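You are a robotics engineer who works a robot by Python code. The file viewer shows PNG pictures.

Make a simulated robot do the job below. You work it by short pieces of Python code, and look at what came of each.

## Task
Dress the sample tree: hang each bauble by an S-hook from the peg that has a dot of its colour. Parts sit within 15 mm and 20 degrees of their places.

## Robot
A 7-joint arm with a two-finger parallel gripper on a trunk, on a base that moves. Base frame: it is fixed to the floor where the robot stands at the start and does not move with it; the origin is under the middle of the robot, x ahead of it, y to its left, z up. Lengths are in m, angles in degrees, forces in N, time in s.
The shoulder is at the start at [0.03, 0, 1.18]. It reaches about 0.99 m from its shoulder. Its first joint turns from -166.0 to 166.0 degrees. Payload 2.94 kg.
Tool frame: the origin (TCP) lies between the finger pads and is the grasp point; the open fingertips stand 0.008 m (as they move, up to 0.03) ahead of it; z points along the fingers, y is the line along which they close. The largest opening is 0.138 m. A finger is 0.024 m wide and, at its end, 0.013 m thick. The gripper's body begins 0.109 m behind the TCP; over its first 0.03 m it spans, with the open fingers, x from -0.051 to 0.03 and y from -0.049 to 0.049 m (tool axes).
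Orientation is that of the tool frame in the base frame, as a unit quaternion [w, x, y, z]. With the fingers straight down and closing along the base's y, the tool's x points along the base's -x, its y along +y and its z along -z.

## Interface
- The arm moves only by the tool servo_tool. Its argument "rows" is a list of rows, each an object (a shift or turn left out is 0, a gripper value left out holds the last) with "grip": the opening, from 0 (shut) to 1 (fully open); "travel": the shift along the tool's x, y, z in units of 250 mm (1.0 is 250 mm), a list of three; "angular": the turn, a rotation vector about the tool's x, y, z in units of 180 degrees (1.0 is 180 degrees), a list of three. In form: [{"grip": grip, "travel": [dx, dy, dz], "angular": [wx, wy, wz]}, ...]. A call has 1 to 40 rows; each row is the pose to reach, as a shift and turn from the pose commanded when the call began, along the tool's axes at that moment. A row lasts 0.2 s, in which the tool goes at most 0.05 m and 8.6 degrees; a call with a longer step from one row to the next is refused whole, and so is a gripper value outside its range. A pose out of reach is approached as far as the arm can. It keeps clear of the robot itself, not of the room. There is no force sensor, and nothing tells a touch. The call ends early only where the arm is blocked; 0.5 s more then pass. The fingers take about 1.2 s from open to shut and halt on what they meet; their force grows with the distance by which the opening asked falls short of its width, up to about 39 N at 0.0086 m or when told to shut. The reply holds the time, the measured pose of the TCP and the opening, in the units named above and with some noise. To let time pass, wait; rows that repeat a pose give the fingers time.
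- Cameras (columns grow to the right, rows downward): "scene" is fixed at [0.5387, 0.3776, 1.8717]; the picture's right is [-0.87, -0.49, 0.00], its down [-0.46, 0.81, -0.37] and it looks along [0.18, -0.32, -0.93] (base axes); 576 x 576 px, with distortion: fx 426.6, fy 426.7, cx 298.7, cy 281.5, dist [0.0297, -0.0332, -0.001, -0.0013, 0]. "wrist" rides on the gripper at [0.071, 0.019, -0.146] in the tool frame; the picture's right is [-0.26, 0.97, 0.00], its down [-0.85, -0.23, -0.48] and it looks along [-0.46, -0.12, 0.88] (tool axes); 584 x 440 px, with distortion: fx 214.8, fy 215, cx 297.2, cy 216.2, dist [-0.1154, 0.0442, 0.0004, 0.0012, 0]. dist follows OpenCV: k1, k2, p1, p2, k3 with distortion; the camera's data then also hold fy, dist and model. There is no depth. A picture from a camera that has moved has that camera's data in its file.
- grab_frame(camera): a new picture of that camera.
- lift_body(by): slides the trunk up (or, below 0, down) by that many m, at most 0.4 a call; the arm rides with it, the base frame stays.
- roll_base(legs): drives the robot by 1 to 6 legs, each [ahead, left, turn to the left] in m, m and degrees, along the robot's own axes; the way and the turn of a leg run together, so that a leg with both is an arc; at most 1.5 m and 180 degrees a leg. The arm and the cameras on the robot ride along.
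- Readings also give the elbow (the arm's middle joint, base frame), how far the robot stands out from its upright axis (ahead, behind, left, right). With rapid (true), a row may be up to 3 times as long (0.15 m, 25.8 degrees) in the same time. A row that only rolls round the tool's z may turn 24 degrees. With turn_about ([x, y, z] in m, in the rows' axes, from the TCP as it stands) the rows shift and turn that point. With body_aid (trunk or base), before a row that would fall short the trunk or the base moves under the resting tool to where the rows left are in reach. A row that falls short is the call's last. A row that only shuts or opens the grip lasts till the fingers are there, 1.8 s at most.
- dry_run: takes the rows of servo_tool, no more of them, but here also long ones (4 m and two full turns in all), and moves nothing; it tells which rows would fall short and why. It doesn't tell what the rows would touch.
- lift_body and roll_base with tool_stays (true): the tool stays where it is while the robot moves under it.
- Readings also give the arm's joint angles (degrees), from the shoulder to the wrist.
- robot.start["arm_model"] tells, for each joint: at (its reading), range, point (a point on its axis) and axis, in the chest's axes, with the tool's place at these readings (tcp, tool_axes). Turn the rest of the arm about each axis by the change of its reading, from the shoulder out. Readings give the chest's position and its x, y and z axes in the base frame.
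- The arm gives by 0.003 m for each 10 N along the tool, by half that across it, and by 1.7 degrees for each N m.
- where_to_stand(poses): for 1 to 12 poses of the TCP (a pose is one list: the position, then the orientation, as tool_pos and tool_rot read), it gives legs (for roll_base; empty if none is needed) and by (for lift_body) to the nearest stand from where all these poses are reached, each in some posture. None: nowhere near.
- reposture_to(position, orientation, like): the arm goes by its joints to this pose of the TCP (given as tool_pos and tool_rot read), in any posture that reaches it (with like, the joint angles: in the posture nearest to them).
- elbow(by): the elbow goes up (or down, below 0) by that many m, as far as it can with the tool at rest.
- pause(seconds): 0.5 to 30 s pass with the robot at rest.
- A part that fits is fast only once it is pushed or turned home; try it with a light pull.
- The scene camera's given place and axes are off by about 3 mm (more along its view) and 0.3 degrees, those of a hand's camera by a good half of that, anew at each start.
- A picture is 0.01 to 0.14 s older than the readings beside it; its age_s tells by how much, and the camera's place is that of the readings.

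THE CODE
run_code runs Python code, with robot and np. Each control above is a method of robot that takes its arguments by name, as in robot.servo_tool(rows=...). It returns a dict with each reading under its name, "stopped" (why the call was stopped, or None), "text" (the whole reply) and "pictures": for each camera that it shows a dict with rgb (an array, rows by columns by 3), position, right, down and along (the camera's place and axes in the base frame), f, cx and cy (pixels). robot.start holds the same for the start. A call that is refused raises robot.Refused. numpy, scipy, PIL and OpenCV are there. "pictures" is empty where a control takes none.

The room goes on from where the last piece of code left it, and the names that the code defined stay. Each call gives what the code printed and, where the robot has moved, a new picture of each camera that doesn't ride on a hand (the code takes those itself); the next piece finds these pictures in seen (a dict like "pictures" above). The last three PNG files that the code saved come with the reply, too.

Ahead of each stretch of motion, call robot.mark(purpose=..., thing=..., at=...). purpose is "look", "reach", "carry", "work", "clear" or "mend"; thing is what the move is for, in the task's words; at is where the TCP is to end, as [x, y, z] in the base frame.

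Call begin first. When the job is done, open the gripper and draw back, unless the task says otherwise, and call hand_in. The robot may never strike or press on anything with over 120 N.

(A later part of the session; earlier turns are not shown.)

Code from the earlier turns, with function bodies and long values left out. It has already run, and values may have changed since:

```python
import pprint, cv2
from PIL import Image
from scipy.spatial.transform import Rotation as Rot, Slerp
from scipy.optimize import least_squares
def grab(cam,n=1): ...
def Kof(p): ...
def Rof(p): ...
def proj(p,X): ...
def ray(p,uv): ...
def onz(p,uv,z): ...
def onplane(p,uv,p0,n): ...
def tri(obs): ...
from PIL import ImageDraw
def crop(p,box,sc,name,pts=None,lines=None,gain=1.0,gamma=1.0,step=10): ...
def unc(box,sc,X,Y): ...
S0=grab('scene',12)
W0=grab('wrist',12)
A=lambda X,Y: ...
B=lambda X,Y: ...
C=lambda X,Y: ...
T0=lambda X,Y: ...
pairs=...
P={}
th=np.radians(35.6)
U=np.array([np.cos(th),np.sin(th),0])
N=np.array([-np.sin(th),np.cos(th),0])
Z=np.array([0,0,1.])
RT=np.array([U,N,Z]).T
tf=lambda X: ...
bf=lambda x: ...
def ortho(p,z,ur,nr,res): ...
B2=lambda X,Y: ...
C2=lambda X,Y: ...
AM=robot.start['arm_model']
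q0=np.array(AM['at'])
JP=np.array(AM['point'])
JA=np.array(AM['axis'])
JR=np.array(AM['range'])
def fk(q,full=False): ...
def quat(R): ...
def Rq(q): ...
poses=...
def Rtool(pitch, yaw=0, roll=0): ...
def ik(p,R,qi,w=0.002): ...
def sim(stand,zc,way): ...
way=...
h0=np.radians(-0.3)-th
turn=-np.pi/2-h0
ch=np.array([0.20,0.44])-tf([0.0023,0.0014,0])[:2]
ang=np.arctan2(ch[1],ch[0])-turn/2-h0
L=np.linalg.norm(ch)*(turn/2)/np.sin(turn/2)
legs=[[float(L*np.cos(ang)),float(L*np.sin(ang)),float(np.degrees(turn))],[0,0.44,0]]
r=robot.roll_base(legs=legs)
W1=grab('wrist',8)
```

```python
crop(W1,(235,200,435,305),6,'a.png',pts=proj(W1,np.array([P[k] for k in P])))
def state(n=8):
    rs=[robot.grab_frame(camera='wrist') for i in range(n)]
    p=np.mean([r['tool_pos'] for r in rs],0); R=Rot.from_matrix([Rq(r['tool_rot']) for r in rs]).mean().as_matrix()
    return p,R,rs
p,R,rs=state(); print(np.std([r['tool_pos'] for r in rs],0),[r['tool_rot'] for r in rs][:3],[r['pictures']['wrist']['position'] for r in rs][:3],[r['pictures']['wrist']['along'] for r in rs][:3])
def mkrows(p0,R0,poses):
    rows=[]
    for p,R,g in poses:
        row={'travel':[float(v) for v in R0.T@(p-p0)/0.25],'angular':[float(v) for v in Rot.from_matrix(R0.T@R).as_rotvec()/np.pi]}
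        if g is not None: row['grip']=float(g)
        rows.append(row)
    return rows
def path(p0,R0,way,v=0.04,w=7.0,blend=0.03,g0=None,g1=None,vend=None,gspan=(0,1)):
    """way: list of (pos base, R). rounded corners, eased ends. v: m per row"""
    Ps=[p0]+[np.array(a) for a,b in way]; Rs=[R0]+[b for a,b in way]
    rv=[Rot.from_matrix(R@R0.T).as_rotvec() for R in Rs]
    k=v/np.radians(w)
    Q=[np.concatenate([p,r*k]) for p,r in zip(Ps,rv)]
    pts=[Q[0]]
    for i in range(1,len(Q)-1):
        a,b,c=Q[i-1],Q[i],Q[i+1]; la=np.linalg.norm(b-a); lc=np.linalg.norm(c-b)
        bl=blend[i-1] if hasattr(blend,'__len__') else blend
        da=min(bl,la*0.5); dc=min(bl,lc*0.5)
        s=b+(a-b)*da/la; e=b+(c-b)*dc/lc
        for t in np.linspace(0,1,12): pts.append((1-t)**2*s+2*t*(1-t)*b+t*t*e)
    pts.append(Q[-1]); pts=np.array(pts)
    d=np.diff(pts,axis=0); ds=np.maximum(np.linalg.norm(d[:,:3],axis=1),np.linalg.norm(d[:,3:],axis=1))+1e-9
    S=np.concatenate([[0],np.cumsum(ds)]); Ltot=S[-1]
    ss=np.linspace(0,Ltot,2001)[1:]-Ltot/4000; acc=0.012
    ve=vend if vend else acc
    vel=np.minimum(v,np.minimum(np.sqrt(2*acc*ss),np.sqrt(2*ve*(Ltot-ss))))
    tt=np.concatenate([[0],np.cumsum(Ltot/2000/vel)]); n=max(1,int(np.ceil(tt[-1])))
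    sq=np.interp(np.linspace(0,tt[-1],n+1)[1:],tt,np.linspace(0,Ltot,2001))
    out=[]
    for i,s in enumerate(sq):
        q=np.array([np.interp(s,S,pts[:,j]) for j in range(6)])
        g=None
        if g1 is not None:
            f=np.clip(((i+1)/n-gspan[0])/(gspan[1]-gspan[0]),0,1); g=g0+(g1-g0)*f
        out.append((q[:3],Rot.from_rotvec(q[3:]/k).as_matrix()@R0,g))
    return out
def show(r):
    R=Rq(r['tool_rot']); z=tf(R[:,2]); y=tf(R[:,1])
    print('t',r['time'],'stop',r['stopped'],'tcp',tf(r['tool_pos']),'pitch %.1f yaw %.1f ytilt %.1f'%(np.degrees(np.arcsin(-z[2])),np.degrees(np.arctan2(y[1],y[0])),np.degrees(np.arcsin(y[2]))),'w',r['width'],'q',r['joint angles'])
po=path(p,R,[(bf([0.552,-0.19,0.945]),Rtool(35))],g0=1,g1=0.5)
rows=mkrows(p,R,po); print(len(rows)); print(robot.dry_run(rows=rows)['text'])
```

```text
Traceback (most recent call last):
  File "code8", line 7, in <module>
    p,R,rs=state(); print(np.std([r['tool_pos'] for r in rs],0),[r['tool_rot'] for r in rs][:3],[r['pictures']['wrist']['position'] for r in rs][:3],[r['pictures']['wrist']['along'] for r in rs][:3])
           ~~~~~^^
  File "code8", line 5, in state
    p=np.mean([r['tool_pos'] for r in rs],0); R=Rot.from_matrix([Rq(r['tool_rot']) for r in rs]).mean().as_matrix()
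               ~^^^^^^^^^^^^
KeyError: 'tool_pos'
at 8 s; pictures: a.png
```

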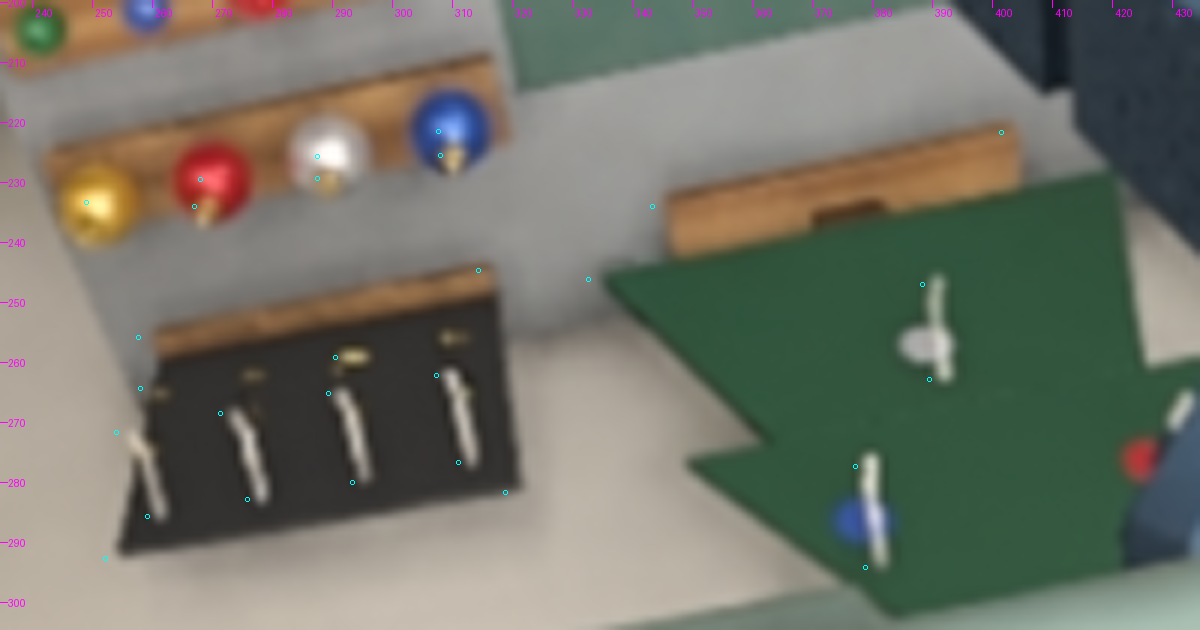

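```python
LAST=r
rs=[robot.grab_frame(camera='wrist') for i in range(4)]
print(rs[0].keys(),rs[0]['text']); print([x['pictures']['wrist']['position'] for x in rs],[x['pictures']['wrist']['along'] for x in rs])
for rr,W in ((robot.start,W0),(LAST,W1)):
    Rt=Rq(rr['tool_rot']); print(Rt.T@(W['position']-rr['tool_pos']),(Rof(W)@Rt).ravel())
def mkrows(p0,R0,poses):
    rows=[]
    for p,R,g in poses:
        row={'travel':[float(v) for v in R0.T@(p-p0)/0.25],'angular':[float(v) for v in Rot.from_matrix(R0.T@R).as_rotvec()/np.pi]}
        if g is not None: row['grip']=float(g)
        rows.append(row)
    return rows
def path(p0,R0,way,v=0.04,w=7.0,blend=0.03,g0=None,g1=None,vend=None,gspan=(0,1),acc=0.012):
    """way: list of (pos base, R). rounded corners, eased ends. v: m per row"""
    Ps=[p0]+[np.array(a) for a,b in way]; Rs=[R0]+[b for a,b in way]
    rv=[Rot.from_matrix(R@R0.T).as_rotvec() for R in Rs]
    k=v/np.radians(w)
    Q=[np.concatenate([p,r*k]) for p,r in zip(Ps,rv)]
    pts=[Q[0]]
    for i in range(1,len(Q)-1):
        a,b,c=Q[i-1],Q[i],Q[i+1]; la=np.linalg.norm(b-a); lc=np.linalg.norm(c-b)
        bl=blend[i-1] if hasattr(blend,'__len__') else blend
        da=min(bl,la*0.5); dc=min(bl,lc*0.5)
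        s=b+(a-b)*da/la; e=b+(c-b)*dc/lc
        for t in np.linspace(0,1,12): pts.append((1-t)**2*s+2*t*(1-t)*b+t*t*e)
    pts.append(Q[-1]); pts=np.array(pts)
    d=np.diff(pts,axis=0); ds=np.maximum(np.linalg.norm(d[:,:3],axis=1),np.linalg.norm(d[:,3:],axis=1))+1e-9
    S=np.concatenate([[0],np.cumsum(ds)]); Ltot=S[-1]
    ss=np.linspace(0,Ltot,2001)[1:]-Ltot/4000
    ve=vend if vend else acc
    vel=np.minimum(v,np.minimum(np.sqrt(2*acc*ss),np.sqrt(2*ve*(Ltot-ss))))
    tt=np.concatenate([[0],np.cumsum(Ltot/2000/vel)]); n=max(1,int(np.ceil(tt[-1])))
    sq=np.interp(np.linspace(0,tt[-1],n+1)[1:],tt,np.linspace(0,Ltot,2001))
    out=[]
    for i,s in enumerate(sq):
        q=np.array([np.interp(s,S,pts[:,j]) for j in range(6)])
        g=None
        if g1 is not None:
            f=np.clip(((i+1)/n-gspan[0])/(gspan[1]-gspan[0]),0,1); g=g0+(g1-g0)*f
        out.append((q[:3],Rot.from_rotvec(q[3:]/k).as_matrix()@R0,g))
    return out
def show(r):
    R=Rq(r['tool_rot']); z=tf(R[:,2]); y=tf(R[:,1])
    print('t',r['time'],'stop',r['stopped'],'tcp',tf(r['tool_pos']),'pitch %.1f yaw %.1f ytilt %.1f'%(np.degrees(np.arcsin(-z[2])),np.degrees(np.arctan2(y[1],y[0])),np.degrees(np.arcsin(y[2]))),'w',r['width'],'q',r['joint angles'])
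CP=np.array(LAST['tool_pos']); CR=Rq(LAST['tool_rot'])
po=path(CP,CR,[(bf([0.552,-0.19,0.945]),Rtool(35))],g0=1,g1=0.5)
rows=mkrows(CP,CR,po); print(len(rows)); print(robot.dry_run(rows=rows)['text'])
```

```text
dict_keys(['stopped', 'text', 'taken', 'pictures']) taken
[array([0.4854, 0.4946, 1.4221]), array([0.4854, 0.4946, 1.4221]), array([0.4854, 0.4946, 1.4221]), array([0.4854, 0.4946, 1.4221])] [array([ 0.1747, -0.4423, -0.8797]), array([ 0.1747, -0.4423, -0.8797]), array([ 0.1747, -0.4423, -0.8797]), array([ 0.1747, -0.4423, -0.8797])]
[ 0.0697  0.0187 -0.1468] [-0.2618  0.9651  0.0013 -0.8497 -0.2299 -0.4746 -0.4577 -0.1254  0.8802]
[ 0.0703  0.0187 -0.1476] [-0.2602  0.9656 -0.0002 -0.85   -0.2291 -0.4744 -0.4581 -0.1232  0.8803]
14
every row is in reach
at 8 s; pictures: scene
```

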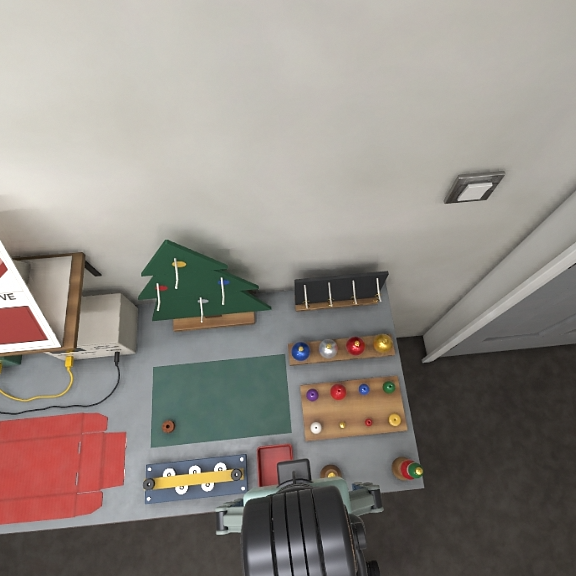

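```python
Rm_=np.array([[-0.261,0.9653,0.0],[-0.8497,-0.2297,-0.4746],[-0.458,-0.124,0.8803]]); u_,s_,vt_=np.linalg.svd(Rm_); RM=u_@vt_
TM=np.array([0.0705,0.019,-0.1465])
MOUNT=[]
def toolpose(W):
    R=Rof(W).T@RM; return W['position']-R@TM,R
GR=1.0
def run(po,**kw):
    global CP,CR,LAST,GR
    rows=mkrows(CP,CR,po); r=robot.servo_tool(rows=rows,**kw); LAST=r
    CP,CR=po[-1][0].copy(),po[-1][1].copy()
    if po[-1][2] is not None: GR=po[-1][2]
    show(r)
    if r['stopped']: print(r['text'])
    W=robot.grab_frame(camera='wrist')['pictures']['wrist']; Rt=Rq(r['tool_rot'])
    MOUNT.append((Rt.T@(W['position']-r['tool_pos']),Rof(W)@Rt))
    p,R=toolpose(W); print('  cam-derived tcp',tf(p),'cmd',tf(CP),'rot err',np.degrees(Rot.from_matrix(R@CR.T).as_rotvec()@RT).round(2))
    return r
def mark(purpose,thing,x): robot.mark(purpose=purpose,thing=thing,at=[float(v) for v in bf(x)])
CP,CR=toolpose(W1)
x=[0.556,-0.20,0.935]
mark('reach','S-hook',x)
r=run(path(CP,CR,[(bf(x),Rtool(35))],g0=1,g1=0.45))
W2=grab('wrist',12)
def up(p,box,sc,name,**kw):
    crop(p,box,sc,name,**kw)
crop(W2,(0,0,584,440),2,'a.png',step=50)
```

```text
t 11.6 stop None tcp [ 0.5566 -0.1996  0.9342] pitch 35.2 yaw -0.1 ytilt 0.2 w 0.0623 q [47.4, 53.1, 39.4, 118.5, 5.4, -34.8, -40.0]
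  cam-derived tcp [ 0.5564 -0.2029  0.9338] cmd [ 0.556 -0.2    0.935] rot err [ 0.17 -0.13 -0.24]
at 12 s; pictures: scene, a.png
```

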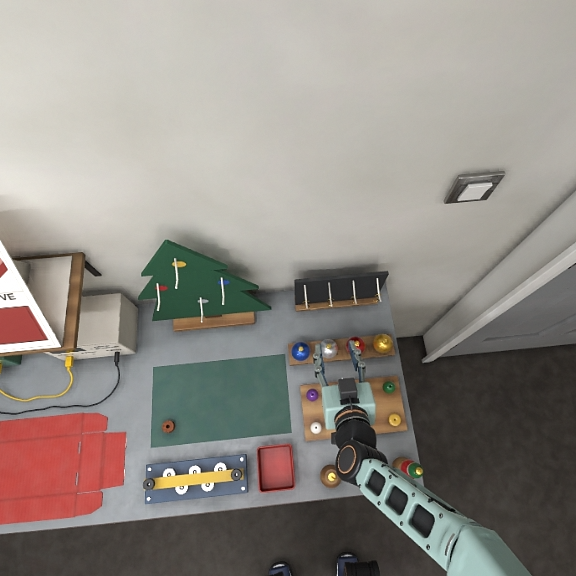

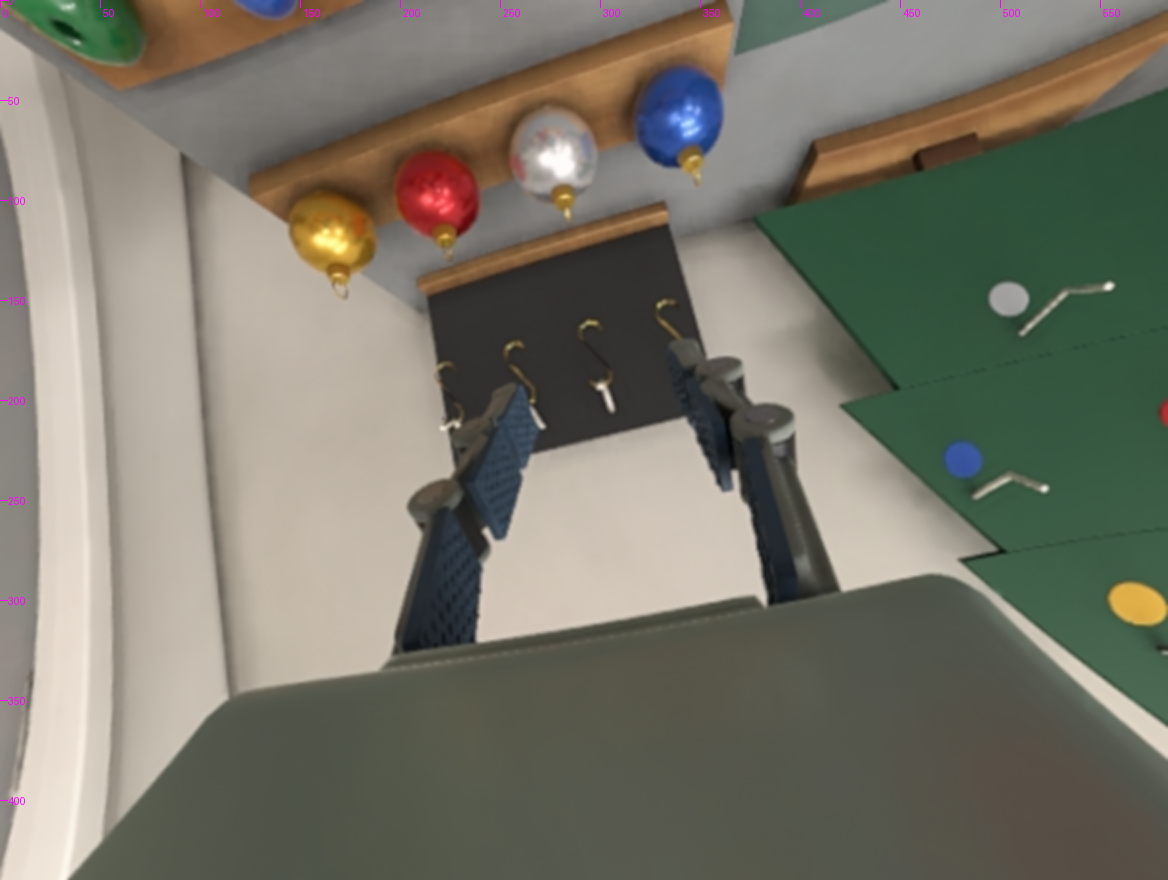

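```python
print(MOUNT[-1][0],MOUNT[-1][1].ravel()); print(tf(toolpose(W2)[0]),W2['position'],LAST['tool_pos'],LAST['tool_rot'],LAST['chest position'])
def front(p,n,ur,zr,res,name=None,gamma=0.8,lines=None,pts=None,step=0.01,gain=1.0):
    us=np.arange(ur[1],ur[0],-res); zs=np.arange(zr[1],zr[0],-res)
    uu,zz=np.meshgrid(us,zs); X=bf(np.stack([uu.ravel(),np.full(uu.size,n),zz.ravel()],1))
    uv=proj(p,X).astype(np.float32)
    im=cv2.remap(p['rgb'].astype(np.float32),uv[:,0].reshape(uu.shape),uv[:,1].reshape(uu.shape),cv2.INTER_LANCZOS4)
    im=Image.fromarray(np.clip(255*(np.clip(im*gain,0,255)/255)**gamma,0,255).astype(np.uint8)); d=ImageDraw.Draw(im)
    for u in np.arange(np.ceil(ur[0]/step)*step,ur[1],step):
        X_=(ur[1]-u)/res; d.line([X_,0,X_,8],fill=(255,0,255)); d.text((X_+2,6),'%d'%round(u*1000),fill=(255,0,255))
    for z in np.arange(np.ceil(zr[0]/step)*step,zr[1],step):
        Y_=(zr[1]-z)/res; d.line([0,Y_,8,Y_],fill=(255,0,255)); d.text((10,Y_-5),'%d'%round(z*1000),fill=(255,0,255))
    def T(x):
        x=np.array(x); c=tf(p['position']); y=c+(x-c)*(n-c[1])/(x[1]-c[1]); return ((ur[1]-y[0])/res,(zr[1]-y[2])/res)
    for L in (lines or []): d.line([T(x) for x in L],fill=(0,255,255),width=1)
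    for x in (pts if pts is not None else []):
        X_,Y_=T(x); d.ellipse([X_-2,Y_-2,X_+2,Y_+2],outline=(0,255,255))
    if name: im.save(name)
    return im
front(W2,-0.34,(0.40,0.64),(0.81,0.93),0.00017,'a.png')
front(W2,-0.245,(0.38,0.67),(0.74,0.85),0.0002,'b.png')
```

```text
[ 0.069   0.0194 -0.1435] [-0.2616  0.9652  0.0034 -0.8493 -0.2285 -0.4759 -0.4585 -0.1274  0.8795]
[ 0.5564 -0.2029  0.9338] [0.4932 0.3007 0.9606] [0.5688, 0.1617, 0.9342] [0.41, 0.407, 0.789, -0.209] [0.2615, 0.7466, 1.1797]
at 12 s; pictures: a.png, b.png
```

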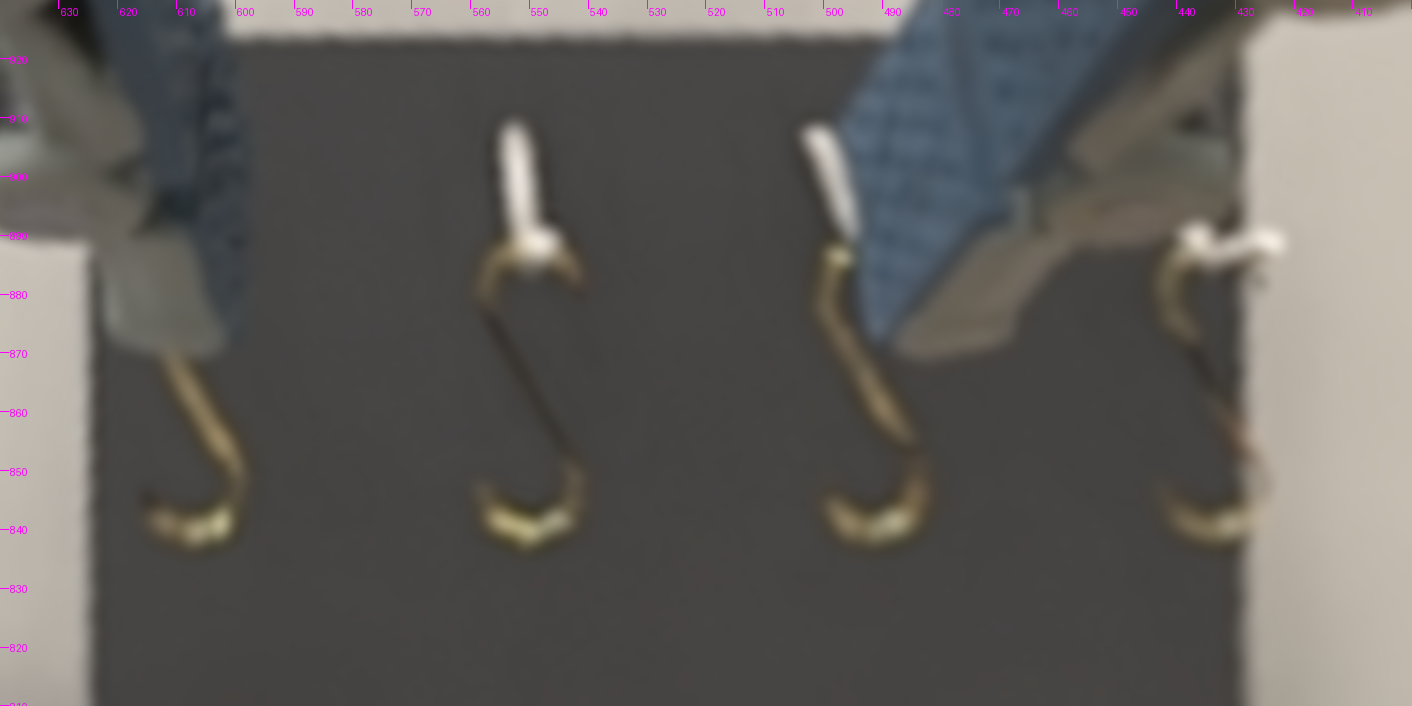

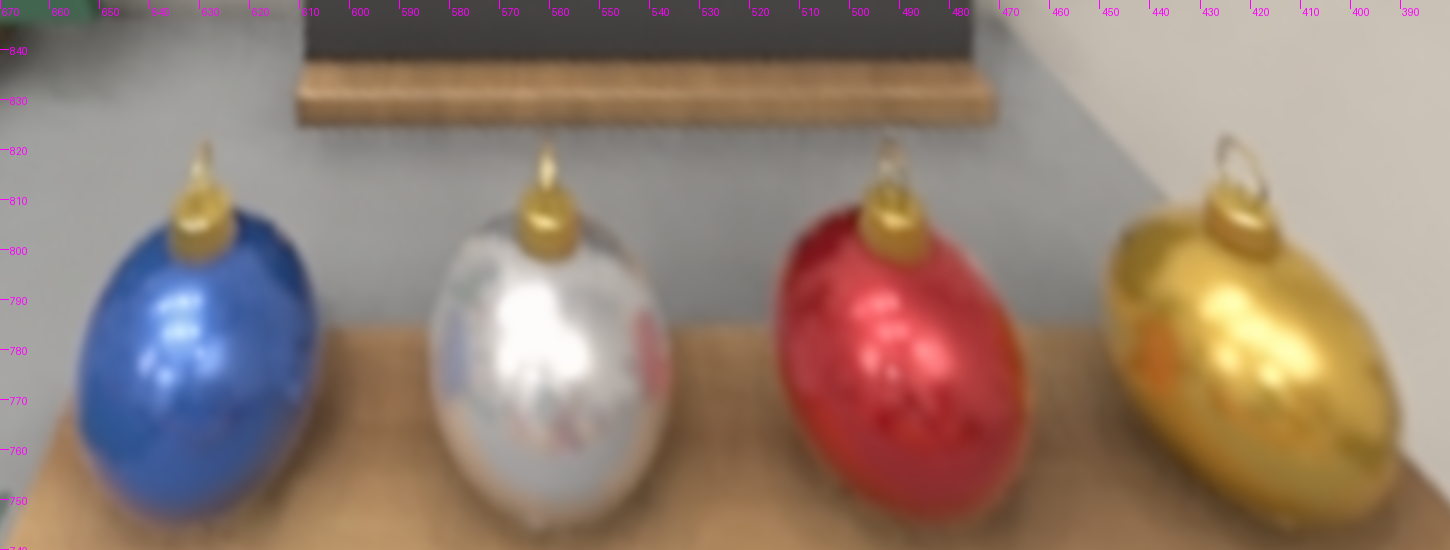

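```python
r=robot.pause(seconds=0.5); show(r); print(r['text'])
W=robot.grab_frame(camera='wrist')['pictures']['wrist']; Rt=Rq(r['tool_rot'])
print(Rt.T@(W['position']-r['tool_pos']),tf(toolpose(W)[0]),W['position'],W2['position'])
crop(W2,(200,150,380,250),8,'a.png',gamma=0.7)
crop(W2,(135,25,375,160),6,'b.png')
crop(W2,(440,125,584,335),6,'c.png')
```

```text
t 12.2 stop None tcp [ 0.5565 -0.1997  0.934 ] pitch 35.3 yaw -0.1 ytilt 0.2 w 0.0623 q [47.4, 53.2, 39.4, 118.4, 5.4, -34.7, -40.0]
time: 12.2
tool_pos: [0.5687, 0.1616, 0.934]
tool_rot: [0.409, 0.407, 0.789, -0.209]
width: 0.0623
joint angles: [47.4, 53.2, 39.4, 118.4, 5.4, -34.7, -40.0]
elbow: [0.2439, 0.4178, 1.3769]
trunk travel left (down, up): [-0.4, 0.054]
robot x, y, heading: [0.2639, 0.7469, -53.4]
stands out: [0.684, 0.283, 0.283, 0.283]
chest position: [0.2614, 0.7465, 1.1797]
chest axes: [[0.5996, -0.8003, 0.0], [0.8003, 0.5996, 0.0], [0.0, 0.0, 1.0]]
[ 0.0692  0.0193 -0.1435] [ 0.5564 -0.2029  0.9336] [0.4931 0.3006 0.9605] [0.4932 0.3007 0.9606]
at 12 s; pictures: scene, a.png, b.png, c.png
```

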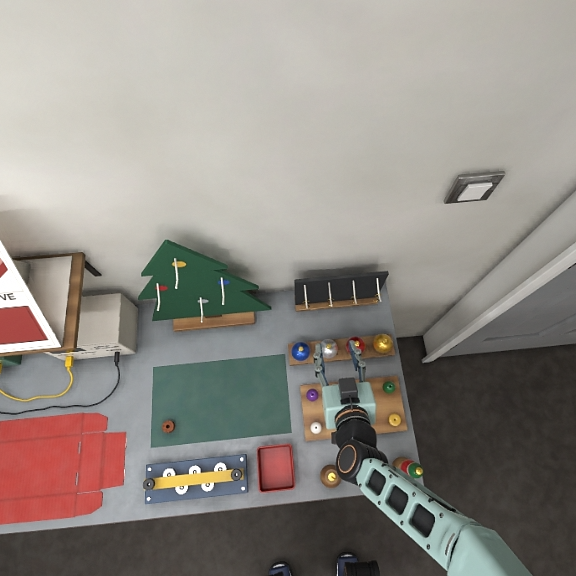

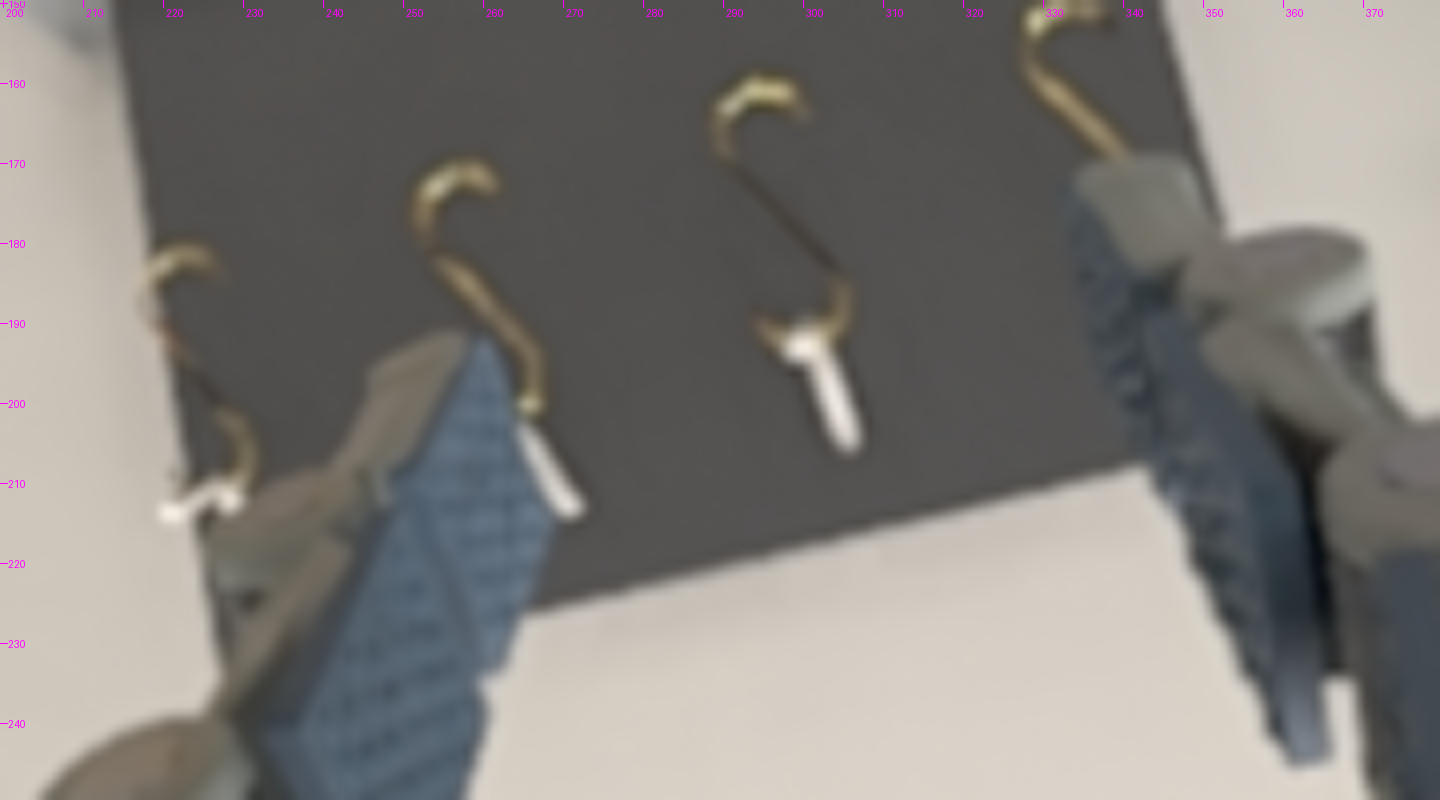

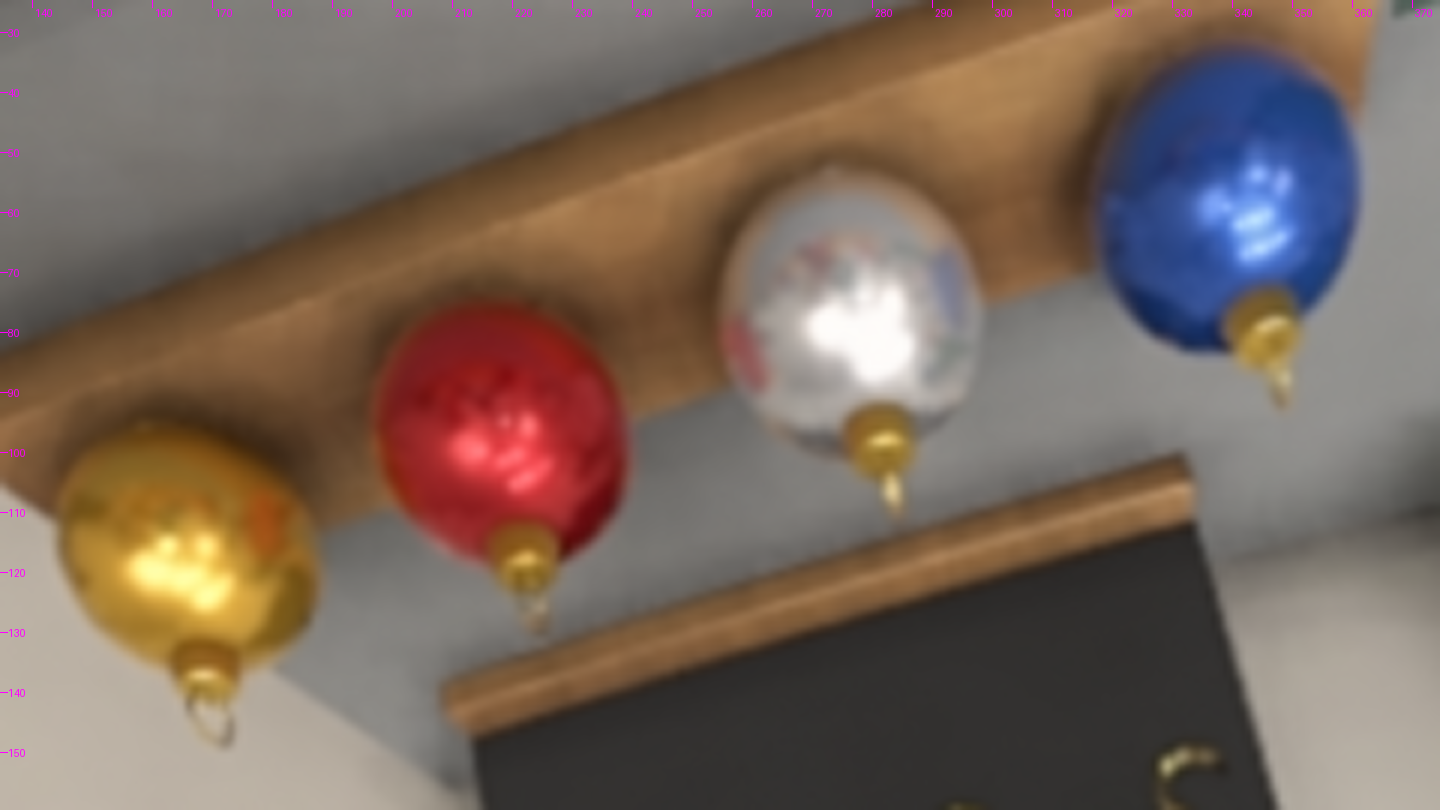

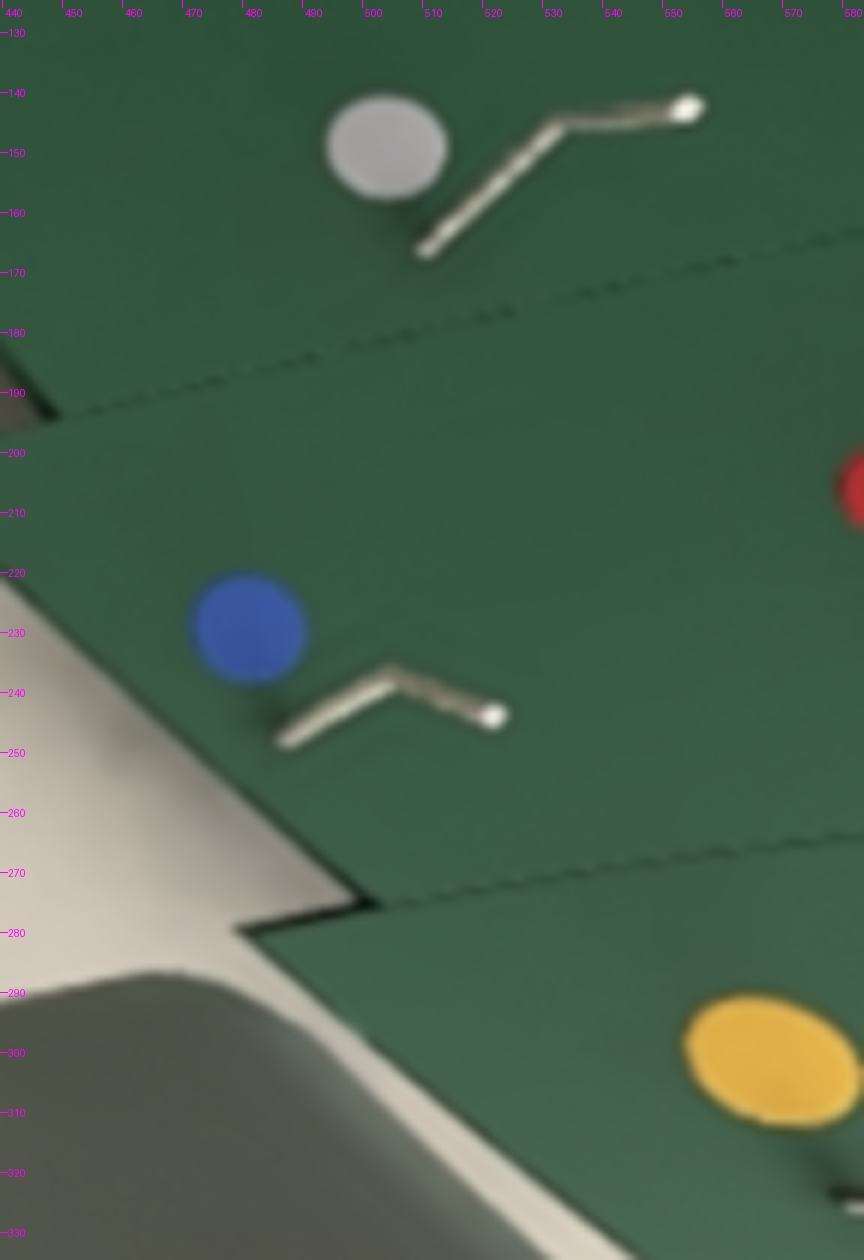

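```python
from scipy.ndimage import map_coordinates
VIEWS={'S0':S0,'W0':W0,'W1':W1,'W2':W2}
OBS=[]  # (view,point,uv,sigma)
for k,(a,b) in pairs.items():
    if k in('rackbaseL','rackbaseR','treebaseR','treebaseL','tablecorner','rackTL','rackTR','bluecap','silvercap','redcap','treecornerR'): continue
    OBS+= [('S0',k,a,0.35),('W0',k,b,0.35)]
D=lambda X,Y:unc((235,200),6,X,Y)
for k,xy in dict(blue=(451,128),silver=(329,154),red=(212,180),gold=(99,205),r0root=(472,464),r0tip=(451,374),r1root=(366,478),r1tip=(342,393),r2root=(262,499),r2tip=(236,412),r3root=(161,516),r3tip=(134,436),tsil_root=(945,378),tsil_tip=(937,281),tblue_root=(880,562),tblue_tip=(870,459),dsil=(926,344),dblue=(863,521)).items(): OBS.append(('W1',k,D(*xy),0.35))
E=lambda X,Y:unc((200,150),8,X,Y); F=lambda X,Y:unc((440,125),6,X,Y); G=lambda X,Y:unc((135,25),6,X,Y)
for k,xy in dict(r1root=(849,441),r1tip=(803,346),r2root=(572,506),r3tip=(173,513)).items(): OBS.append(('W2',k,E(*xy),0.35))
for k,xy in dict(dsil=(386,147),tsil_root=(426,250),tsil_tip=(687,108),dblue=(249,629),tblue_root=(287,741),tblue_tip=(493,716),dgold=(775,1061)).items(): OBS.append(('W2',k,F(*xy),0.35))
for k,xy in dict(dsil=(547,533),dblue=(691,402),dgold=(379,274)).items(): OBS.append(('S0',k,T0(*xy),0.35))
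for k,xy in dict(dsil=(517,555),dblue=(510,712)).items(): OBS.append(('W0',k,C(*xy),0.35))
def sph(p,uvs):
    d=np.array([ray(p,uv) for uv in uvs]); x=np.linalg.lstsq(d,np.ones(len(d)),rcond=None)[0]
    c=x/np.linalg.norm(x); ang=np.arccos(1/np.linalg.norm(x)); return proj(p,p['position']+c)[0],ang
SPH={}
for k,xy in dict(blue=[(1097,210),(1235,46),(1360,190),(1205,351),(1140,95),(1130,305),(1325,90)],silver=[(719,305),(840,167),(981,320),(760,205),(930,205),(770,420),(945,420)],
   red=[(375,420),(485,301),(629,450),(410,335),(580,340),(420,530),(600,535)],gold=[(58,530),(160,425),(320,575),(85,458),(260,462),(110,635),(285,650)]).items():
    uv,ang=sph(W2,[G(*q) for q in xy]); SPH[k]=ang; OBS.append(('W2',k,uv,0.5))
def adj(p,e):
    q=dict(p); R=Rof(p); q['position']=p['position']+R.T@e[:3]; R2=Rot.from_rotvec(e[3:]).as_matrix()@R
    q['right'],q['down'],q['along']=R2; return q
ES=np.zeros(6);EW=np.zeros(6);EV={}
def cam(name):
    p=VIEWS[name]
    return adj(p,ES) if name[0]=='S' else adj(p,EW+EV.get(name,np.zeros(6)))
def BA(sv=0.0005,sr=0.05,verbose=True):
    global ES,EW,EV,PT
    names=sorted({o[1] for o in OBS}); names=[n for n in names if sum(o[1]==n for o in OBS)>1]
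    wv=[v for v in VIEWS if v[0]=='W' and any(o[0]==v for o in OBS)]
    X0=[tri([(cam(o[0]),o[2]) for o in OBS if o[1]==n])[0] for n in names]
    idx={n:i for i,n in enumerate(names)}
    by={v:[o for o in OBS if o[0]==v and o[1] in idx] for v in VIEWS}
    def f(x):
        es,ew=x[:6],x[6:12]; ev=x[12:12+6*len(wv)].reshape(-1,6); X=x[12+6*len(wv):].reshape(-1,3); res=[]
        for v,os_ in by.items():
            if not os_: continue
            c=adj(VIEWS[v],es if v[0]=='S' else ew+ev[wv.index(v)])
            res.append(((proj(c,X[[idx[o[1]] for o in os_]])-np.array([o[2] for o in os_]))/np.array([o[3] for o in os_])[:,None]).ravel())
        res+= [es/np.array([.003,.003,.005]+[np.radians(.3)]*3),ew/np.array([.0017,.0017,.0025]+[np.radians(.17)]*3),(ev/np.array([sv]*3+[np.radians(sr)]*3)).ravel()]
        return np.concatenate(res)
    r=least_squares(f,np.concatenate([np.zeros(12+6*len(wv)),np.ravel(X0)]),x_scale=0.001,loss='soft_l1',f_scale=2)
    x=r.x; ES,EW=x[:6],x[6:12]; EV={v:x[12+6*i:18+6*i] for i,v in enumerate(wv)}; X=x[12+6*len(wv):].reshape(-1,3)
    PT={n:tf(X[i]) for n,i in idx.items()}
    sc=np.array([1000]*3+[57.3]*3)
    print('cost',r.cost,len(r.fun)-len(x),'ES',(ES*sc).round(2),'EW',(EW*sc).round(2))
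    for v in wv: print(v,(EV[v]*sc).round(2))
    if verbose:
        for n in names: print(n,PT[n],[(o[0],(proj(cam(o[0]),X[idx[n]])[0]-o[2]).round(1).tolist()) for o in OBS if o[1]==n])
BA()
for k in SPH: print(k,np.sin(SPH[k])*np.linalg.norm(bf(PT[k])-cam('W2')['position']))
```

```text
cost 22.076098560578064 84 ES [-1.06 -3.   -7.73 -0.25  0.13  0.16] EW [-0.89  1.87 -1.82 -0.04  0.3  -0.08]
W0 [-0.27 -0.15  0.34 -0.02  0.06  0.01]
W1 [ 0.14  0.12  0.02  0.01 -0.02 -0.  ]
W2 [ 0.04  0.17 -0.45  0.   -0.01 -0.01]
blue [ 0.6306 -0.2521  0.773 ] [('S0', [-0.0, 0.2]), ('W0', [-0.0, -0.0]), ('W1', [0.1, 0.4]), ('W2', [-0.1, -0.1])]
dblue [ 0.7902 -0.374   0.9999] [('W1', [-0.1, -0.3]), ('W2', [0.0, 0.1]), ('S0', [-0.0, -0.2]), ('W0', [-0.0, -0.0])]
dgold [ 0.8589 -0.3738  1.1131] [('W2', [-0.1, 0.1]), ('S0', [-0.2, 0.1])]
dsil [ 0.8583 -0.3745  0.8918] [('W1', [-0.1, -0.0]), ('W2', [-0.1, 0.0]), ('S0', [-0.1, -0.0]), ('W0', [0.1, -0.0])]
gold [ 0.4121 -0.2516  0.7723] [('S0', [-0.1, -0.1]), ('W0', [0.0, 0.2]), ('W1', [0.0, -0.1]), ('W2', [-0.2, 0.0])]
mat [ 1.0255 -0.2595  0.7355] [('S0', [0.1, 0.2]), ('W0', [-0.2, 0.3])]
r0root [ 0.6063 -0.3871  0.9011] [('S0', [0.2, -0.1]), ('W0', [0.0, 0.2]), ('W1', [-0.0, -0.3])]
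r0tip [ 0.6073 -0.3303  0.8921] [('S0', [-0.0, -0.1]), ('W0', [0.1, -0.1]), ('W1', [0.0, 0.0])]
r1root [ 0.5462 -0.3874  0.8999] [('S0', [0.1, 0.4]), ('W0', [-0.2, 0.0]), ('W1', [0.1, 0.4]), ('W2', [0.1, -0.1])]
r1tip [ 0.547  -0.3298  0.8921] [('S0', [0.2, -0.3]), ('W0', [0.4, -0.2]), ('W1', [-0.1, 0.2]), ('W2', [0.1, -0.1])]
r2root [ 0.486  -0.3871  0.8994] [('S0', [-0.1, 0.2]), ('W0', [-0.3, 0.2]), ('W1', [0.2, -0.3]), ('W2', [-0.1, 0.1])]
r2tip [ 0.4864 -0.3303  0.8901] [('S0', [-0.2, -0.3]), ('W0', [0.1, -0.2]), ('W1', [-0.2, 0.0])]
r3root [ 0.4257 -0.3867  0.9006] [('S0', [0.1, 0.1]), ('W0', [-0.1, 0.2]), ('W1', [0.1, -0.1])]
r3tip [ 0.4261 -0.3299  0.8926] [('S0', [-0.0, -0.3]), ('W0', [0.1, 0.0]), ('W1', [-0.6, -0.4]), ('W2', [0.1, -0.0])]
red [ 0.4851 -0.2515  0.7732] [('S0', [0.0, -0.0]), ('W0', [0.1, 0.0]), ('W1', [0.2, 0.2]), ('W2', [-0.2, -0.0])]
silver [ 0.5579 -0.2515  0.7728] [('S0', [0.0, 0.3]), ('W0', [-0.2, 0.0]), ('W1', [0.3, 0.2]), ('W2', [-0.1, 0.0])]
tblue_root [ 0.7901 -0.3731  1.0274] [('S0', [0.0, 0.1]), ('W0', [-0.0, -0.2]), ('W1', [0.2, 0.2]), ('W2', [0.0, -0.0])]
tblue_tip [ 0.7905 -0.3159  1.0196] [('S0', [0.0, 0.1]), ('W0', [-0.3, -0.3]), ('W1', [0.1, 0.3]), ('W2', [0.1, 0.0])]
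tsil_root [ 0.8581 -0.3739  0.9196] [('S0', [0.1, -0.3]), ('W0', [-0.0, -0.0]), ('W1', [-0.1, -0.1]), ('W2', [0.1, -0.0])]
tsil_tip [ 0.8586 -0.3162  0.9117] [('S0', [-0.1, -0.2]), ('W0', [-0.1, -0.3]), ('W1', [-0.1, -0.1]), ('W2', [0.0, 0.1])]
blue 0.02390476545291445
silver 0.024631815176568376
red 0.024404160071432722
gold 0.024370207122794002
at 12 s; pictures: none, as the robot has not moved
```

```python
c=cam('W2')
for nm,u0,pp in (('sil',0.8583,[(426,250),(556,124),(687,108)]),('blue',0.7903,[(287,741),(391,678),(493,716)])):
    print(nm,[tf(onplane(c,F(*q),bf([u0,0,0]),U)) for q in pp])
front(c,-0.352,(0.525,0.57),(0.825,0.905),0.00008,'a.png',gamma=0.8,gain=1.5,step=0.005)
S2=grab('scene',12); VIEWS['S2']=S2
crop(S2,(295,325,395,425),10,'b.png')
crop(W2,(225,160,375,280),9,'c.png',gamma=0.7)
```

```text
sil [array([ 0.8583, -0.3744,  0.9195]), array([ 0.8583, -0.3369,  0.9041]), array([ 0.8583, -0.3159,  0.9116])]
blue [array([ 0.7903, -0.3734,  1.0275]), array([ 0.7903, -0.3364,  1.012 ]), array([ 0.7903, -0.3158,  1.0196])]
at 12 s; pictures: a.png, b.png, c.png
```

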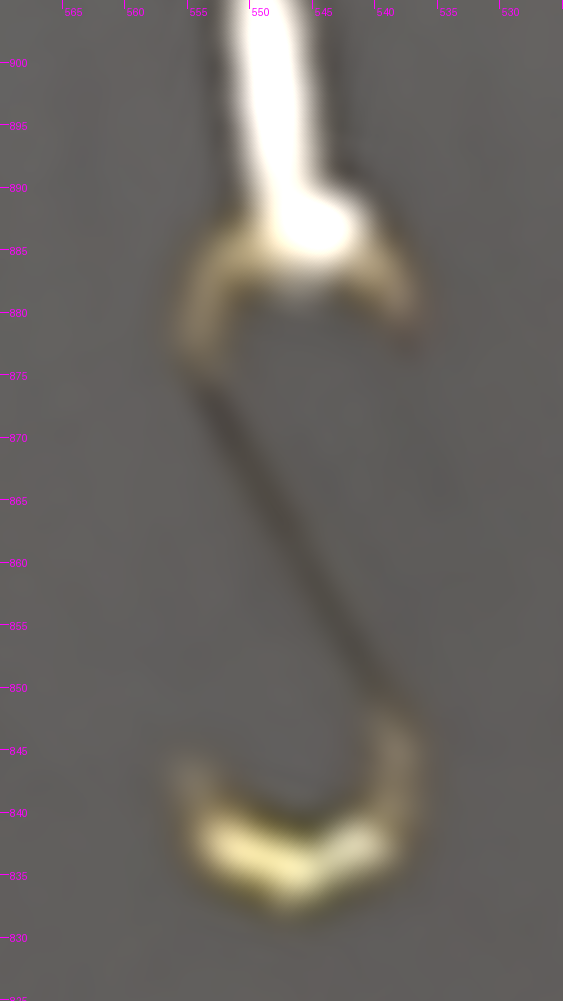

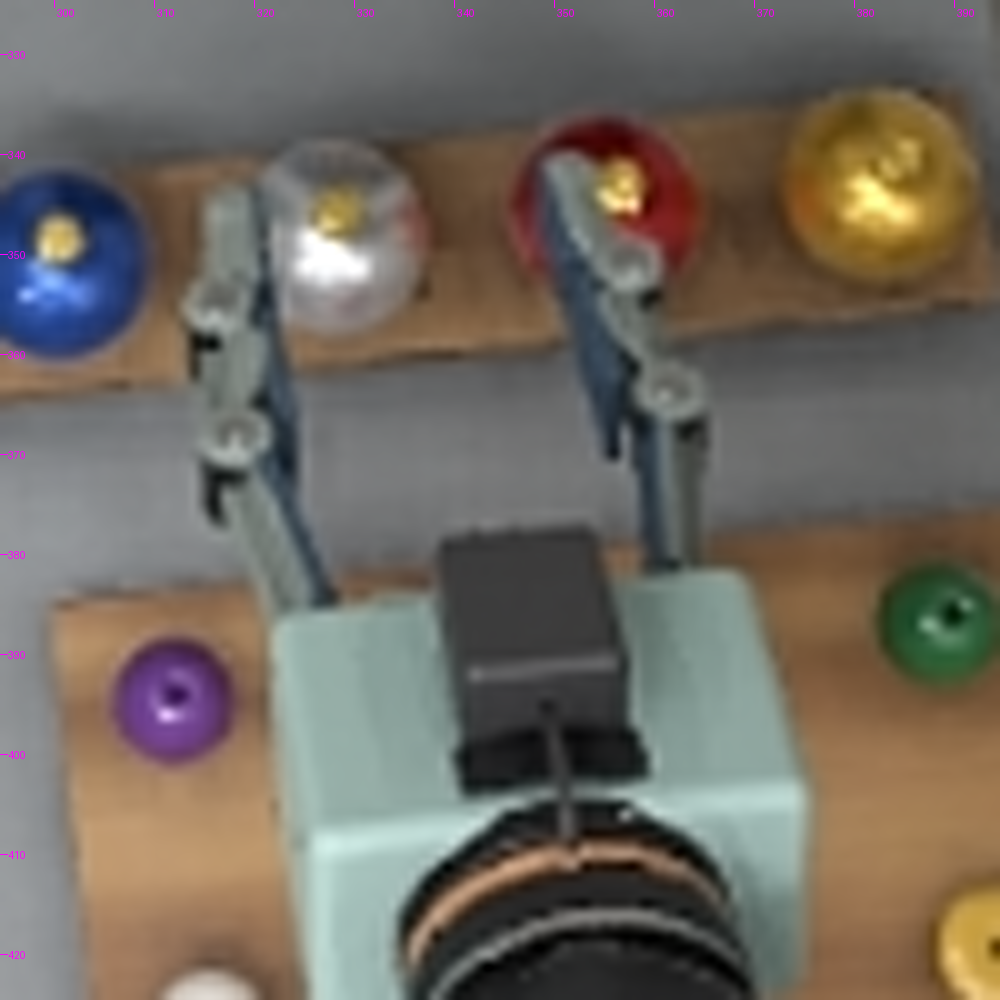

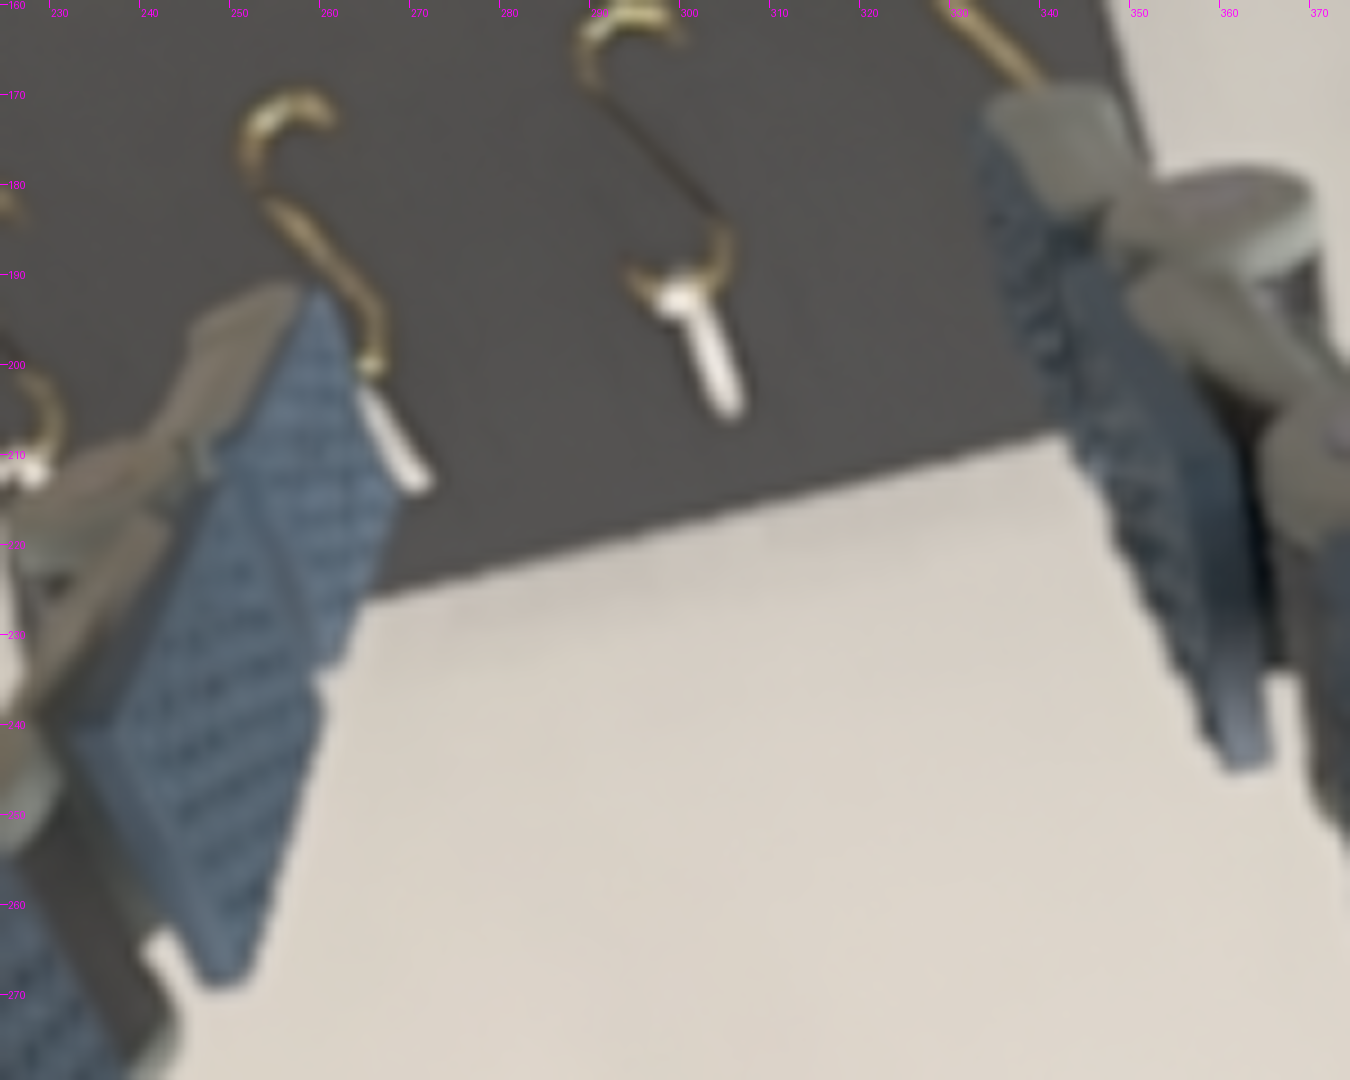

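```python
TM=np.array([0.071,0.019,-0.146])
def tcam():
    # wrist camera in the tool frame
    q=dict(W2); q['position']=TM.copy(); q['right'],q['down'],q['along']=RM; return adj(q,EW)
H=lambda X,Y:unc((225,160),9,X,Y)
tc=tcam()
for q,y in (((318,287),-0.031),((402,505),-0.031),((975,125),0.031)):
    print(onplane(tc,H(*q),[0,y,0],[0,1,0]),onplane(tc,H(*q),[0.012 if q[1]<400 else -0.012,0,0],[1,0,0]))
def Rh(p=38,beta=0,yaw=0,tilt=0):
    # tool pitched p to the hook's plane; whole thing turned beta about the wall normal (top toward +u), then tilt about u, then yaw
    return Rot.from_rotvec(Z*np.radians(yaw)).as_matrix()@Rot.from_rotvec(U*np.radians(tilt)).as_matrix()@Rot.from_rotvec(N*np.radians(beta)).as_matrix()@Rtool(p)
print(tf(Rh(38,9).T))
GT=np.array([0,0,0.020])
Rg=Rh(38,8); Gp=bf([0.5465,-0.351,0.878])
pre=Gp-Rg@(GT+[0,0,0.055]); print(tf(pre))
po=path(CP,CR,[(pre,Rg)],v=0.03); po=[(a,b,0.034/0.138) for a,b,g in po]
print(robot.dry_run(rows=mkrows(CP,CR,po))['text'])
```

```text
[ 0.0141 -0.031   0.0205] [ 0.012  -0.0329  0.0269]
[-0.0103 -0.031   0.0211] [-0.012  -0.032   0.0248]
[0.0157 0.031  0.0134] [0.012  0.0319 0.0244]
[[-0.1233  0.6157 -0.7783]
 [ 0.9877 -0.     -0.1564]
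 [-0.0963 -0.788  -0.6081]]
[ 0.5529 -0.2919  0.9237]
every row is in reach
at 12 s; pictures: scene
```

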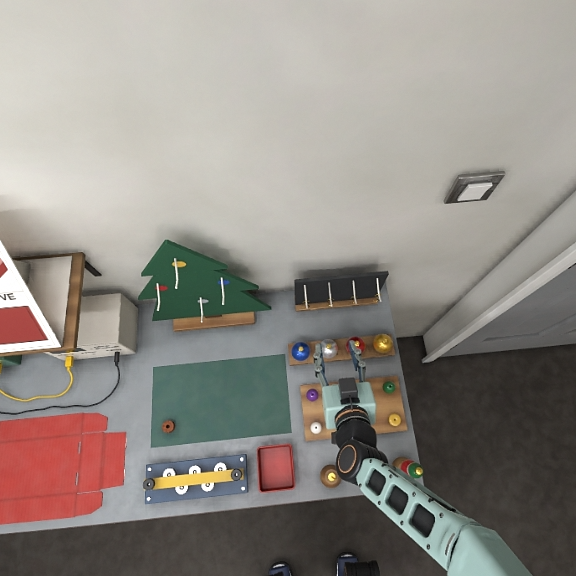

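```python
pre=Gp-Rg@(GT+[0,0,0.045])
mark('reach','S-hook',tf(pre))
po=path(CP,CR,[(pre,Rg)],v=0.03); po=[(a,b,0.034/0.138) for a,b,g in po]
r=run(po)
W3=grab('wrist',16); S3=grab('scene',12); VIEWS['W3']=W3; VIEWS['S3']=S3
print(MOUNT[-1][0])
crop(W3,(0,0,584,440),2,'a.png',step=50)
crop(W3,(255,135,345,235),11,'b.png',gamma=0.7)
crop(S3,(295,270,385,350),11,'c.png',gamma=0.8)
```

```text
t 13.8 stop None tcp [ 0.5518 -0.298   0.9161] pitch 37.4 yaw -0.1 ytilt -7.8 w 0.0337 q [29.4, 57.4, 27.0, 96.7, 20.3, -25.2, -50.2]
  cam-derived tcp [ 0.5522 -0.3001  0.9155] cmd [ 0.5521 -0.2998  0.9176] rot err [-0.28 -0.33 -0.04]
[ 0.0705  0.0193 -0.1439]
at 14 s; pictures: scene, a.png, b.png, c.png
```

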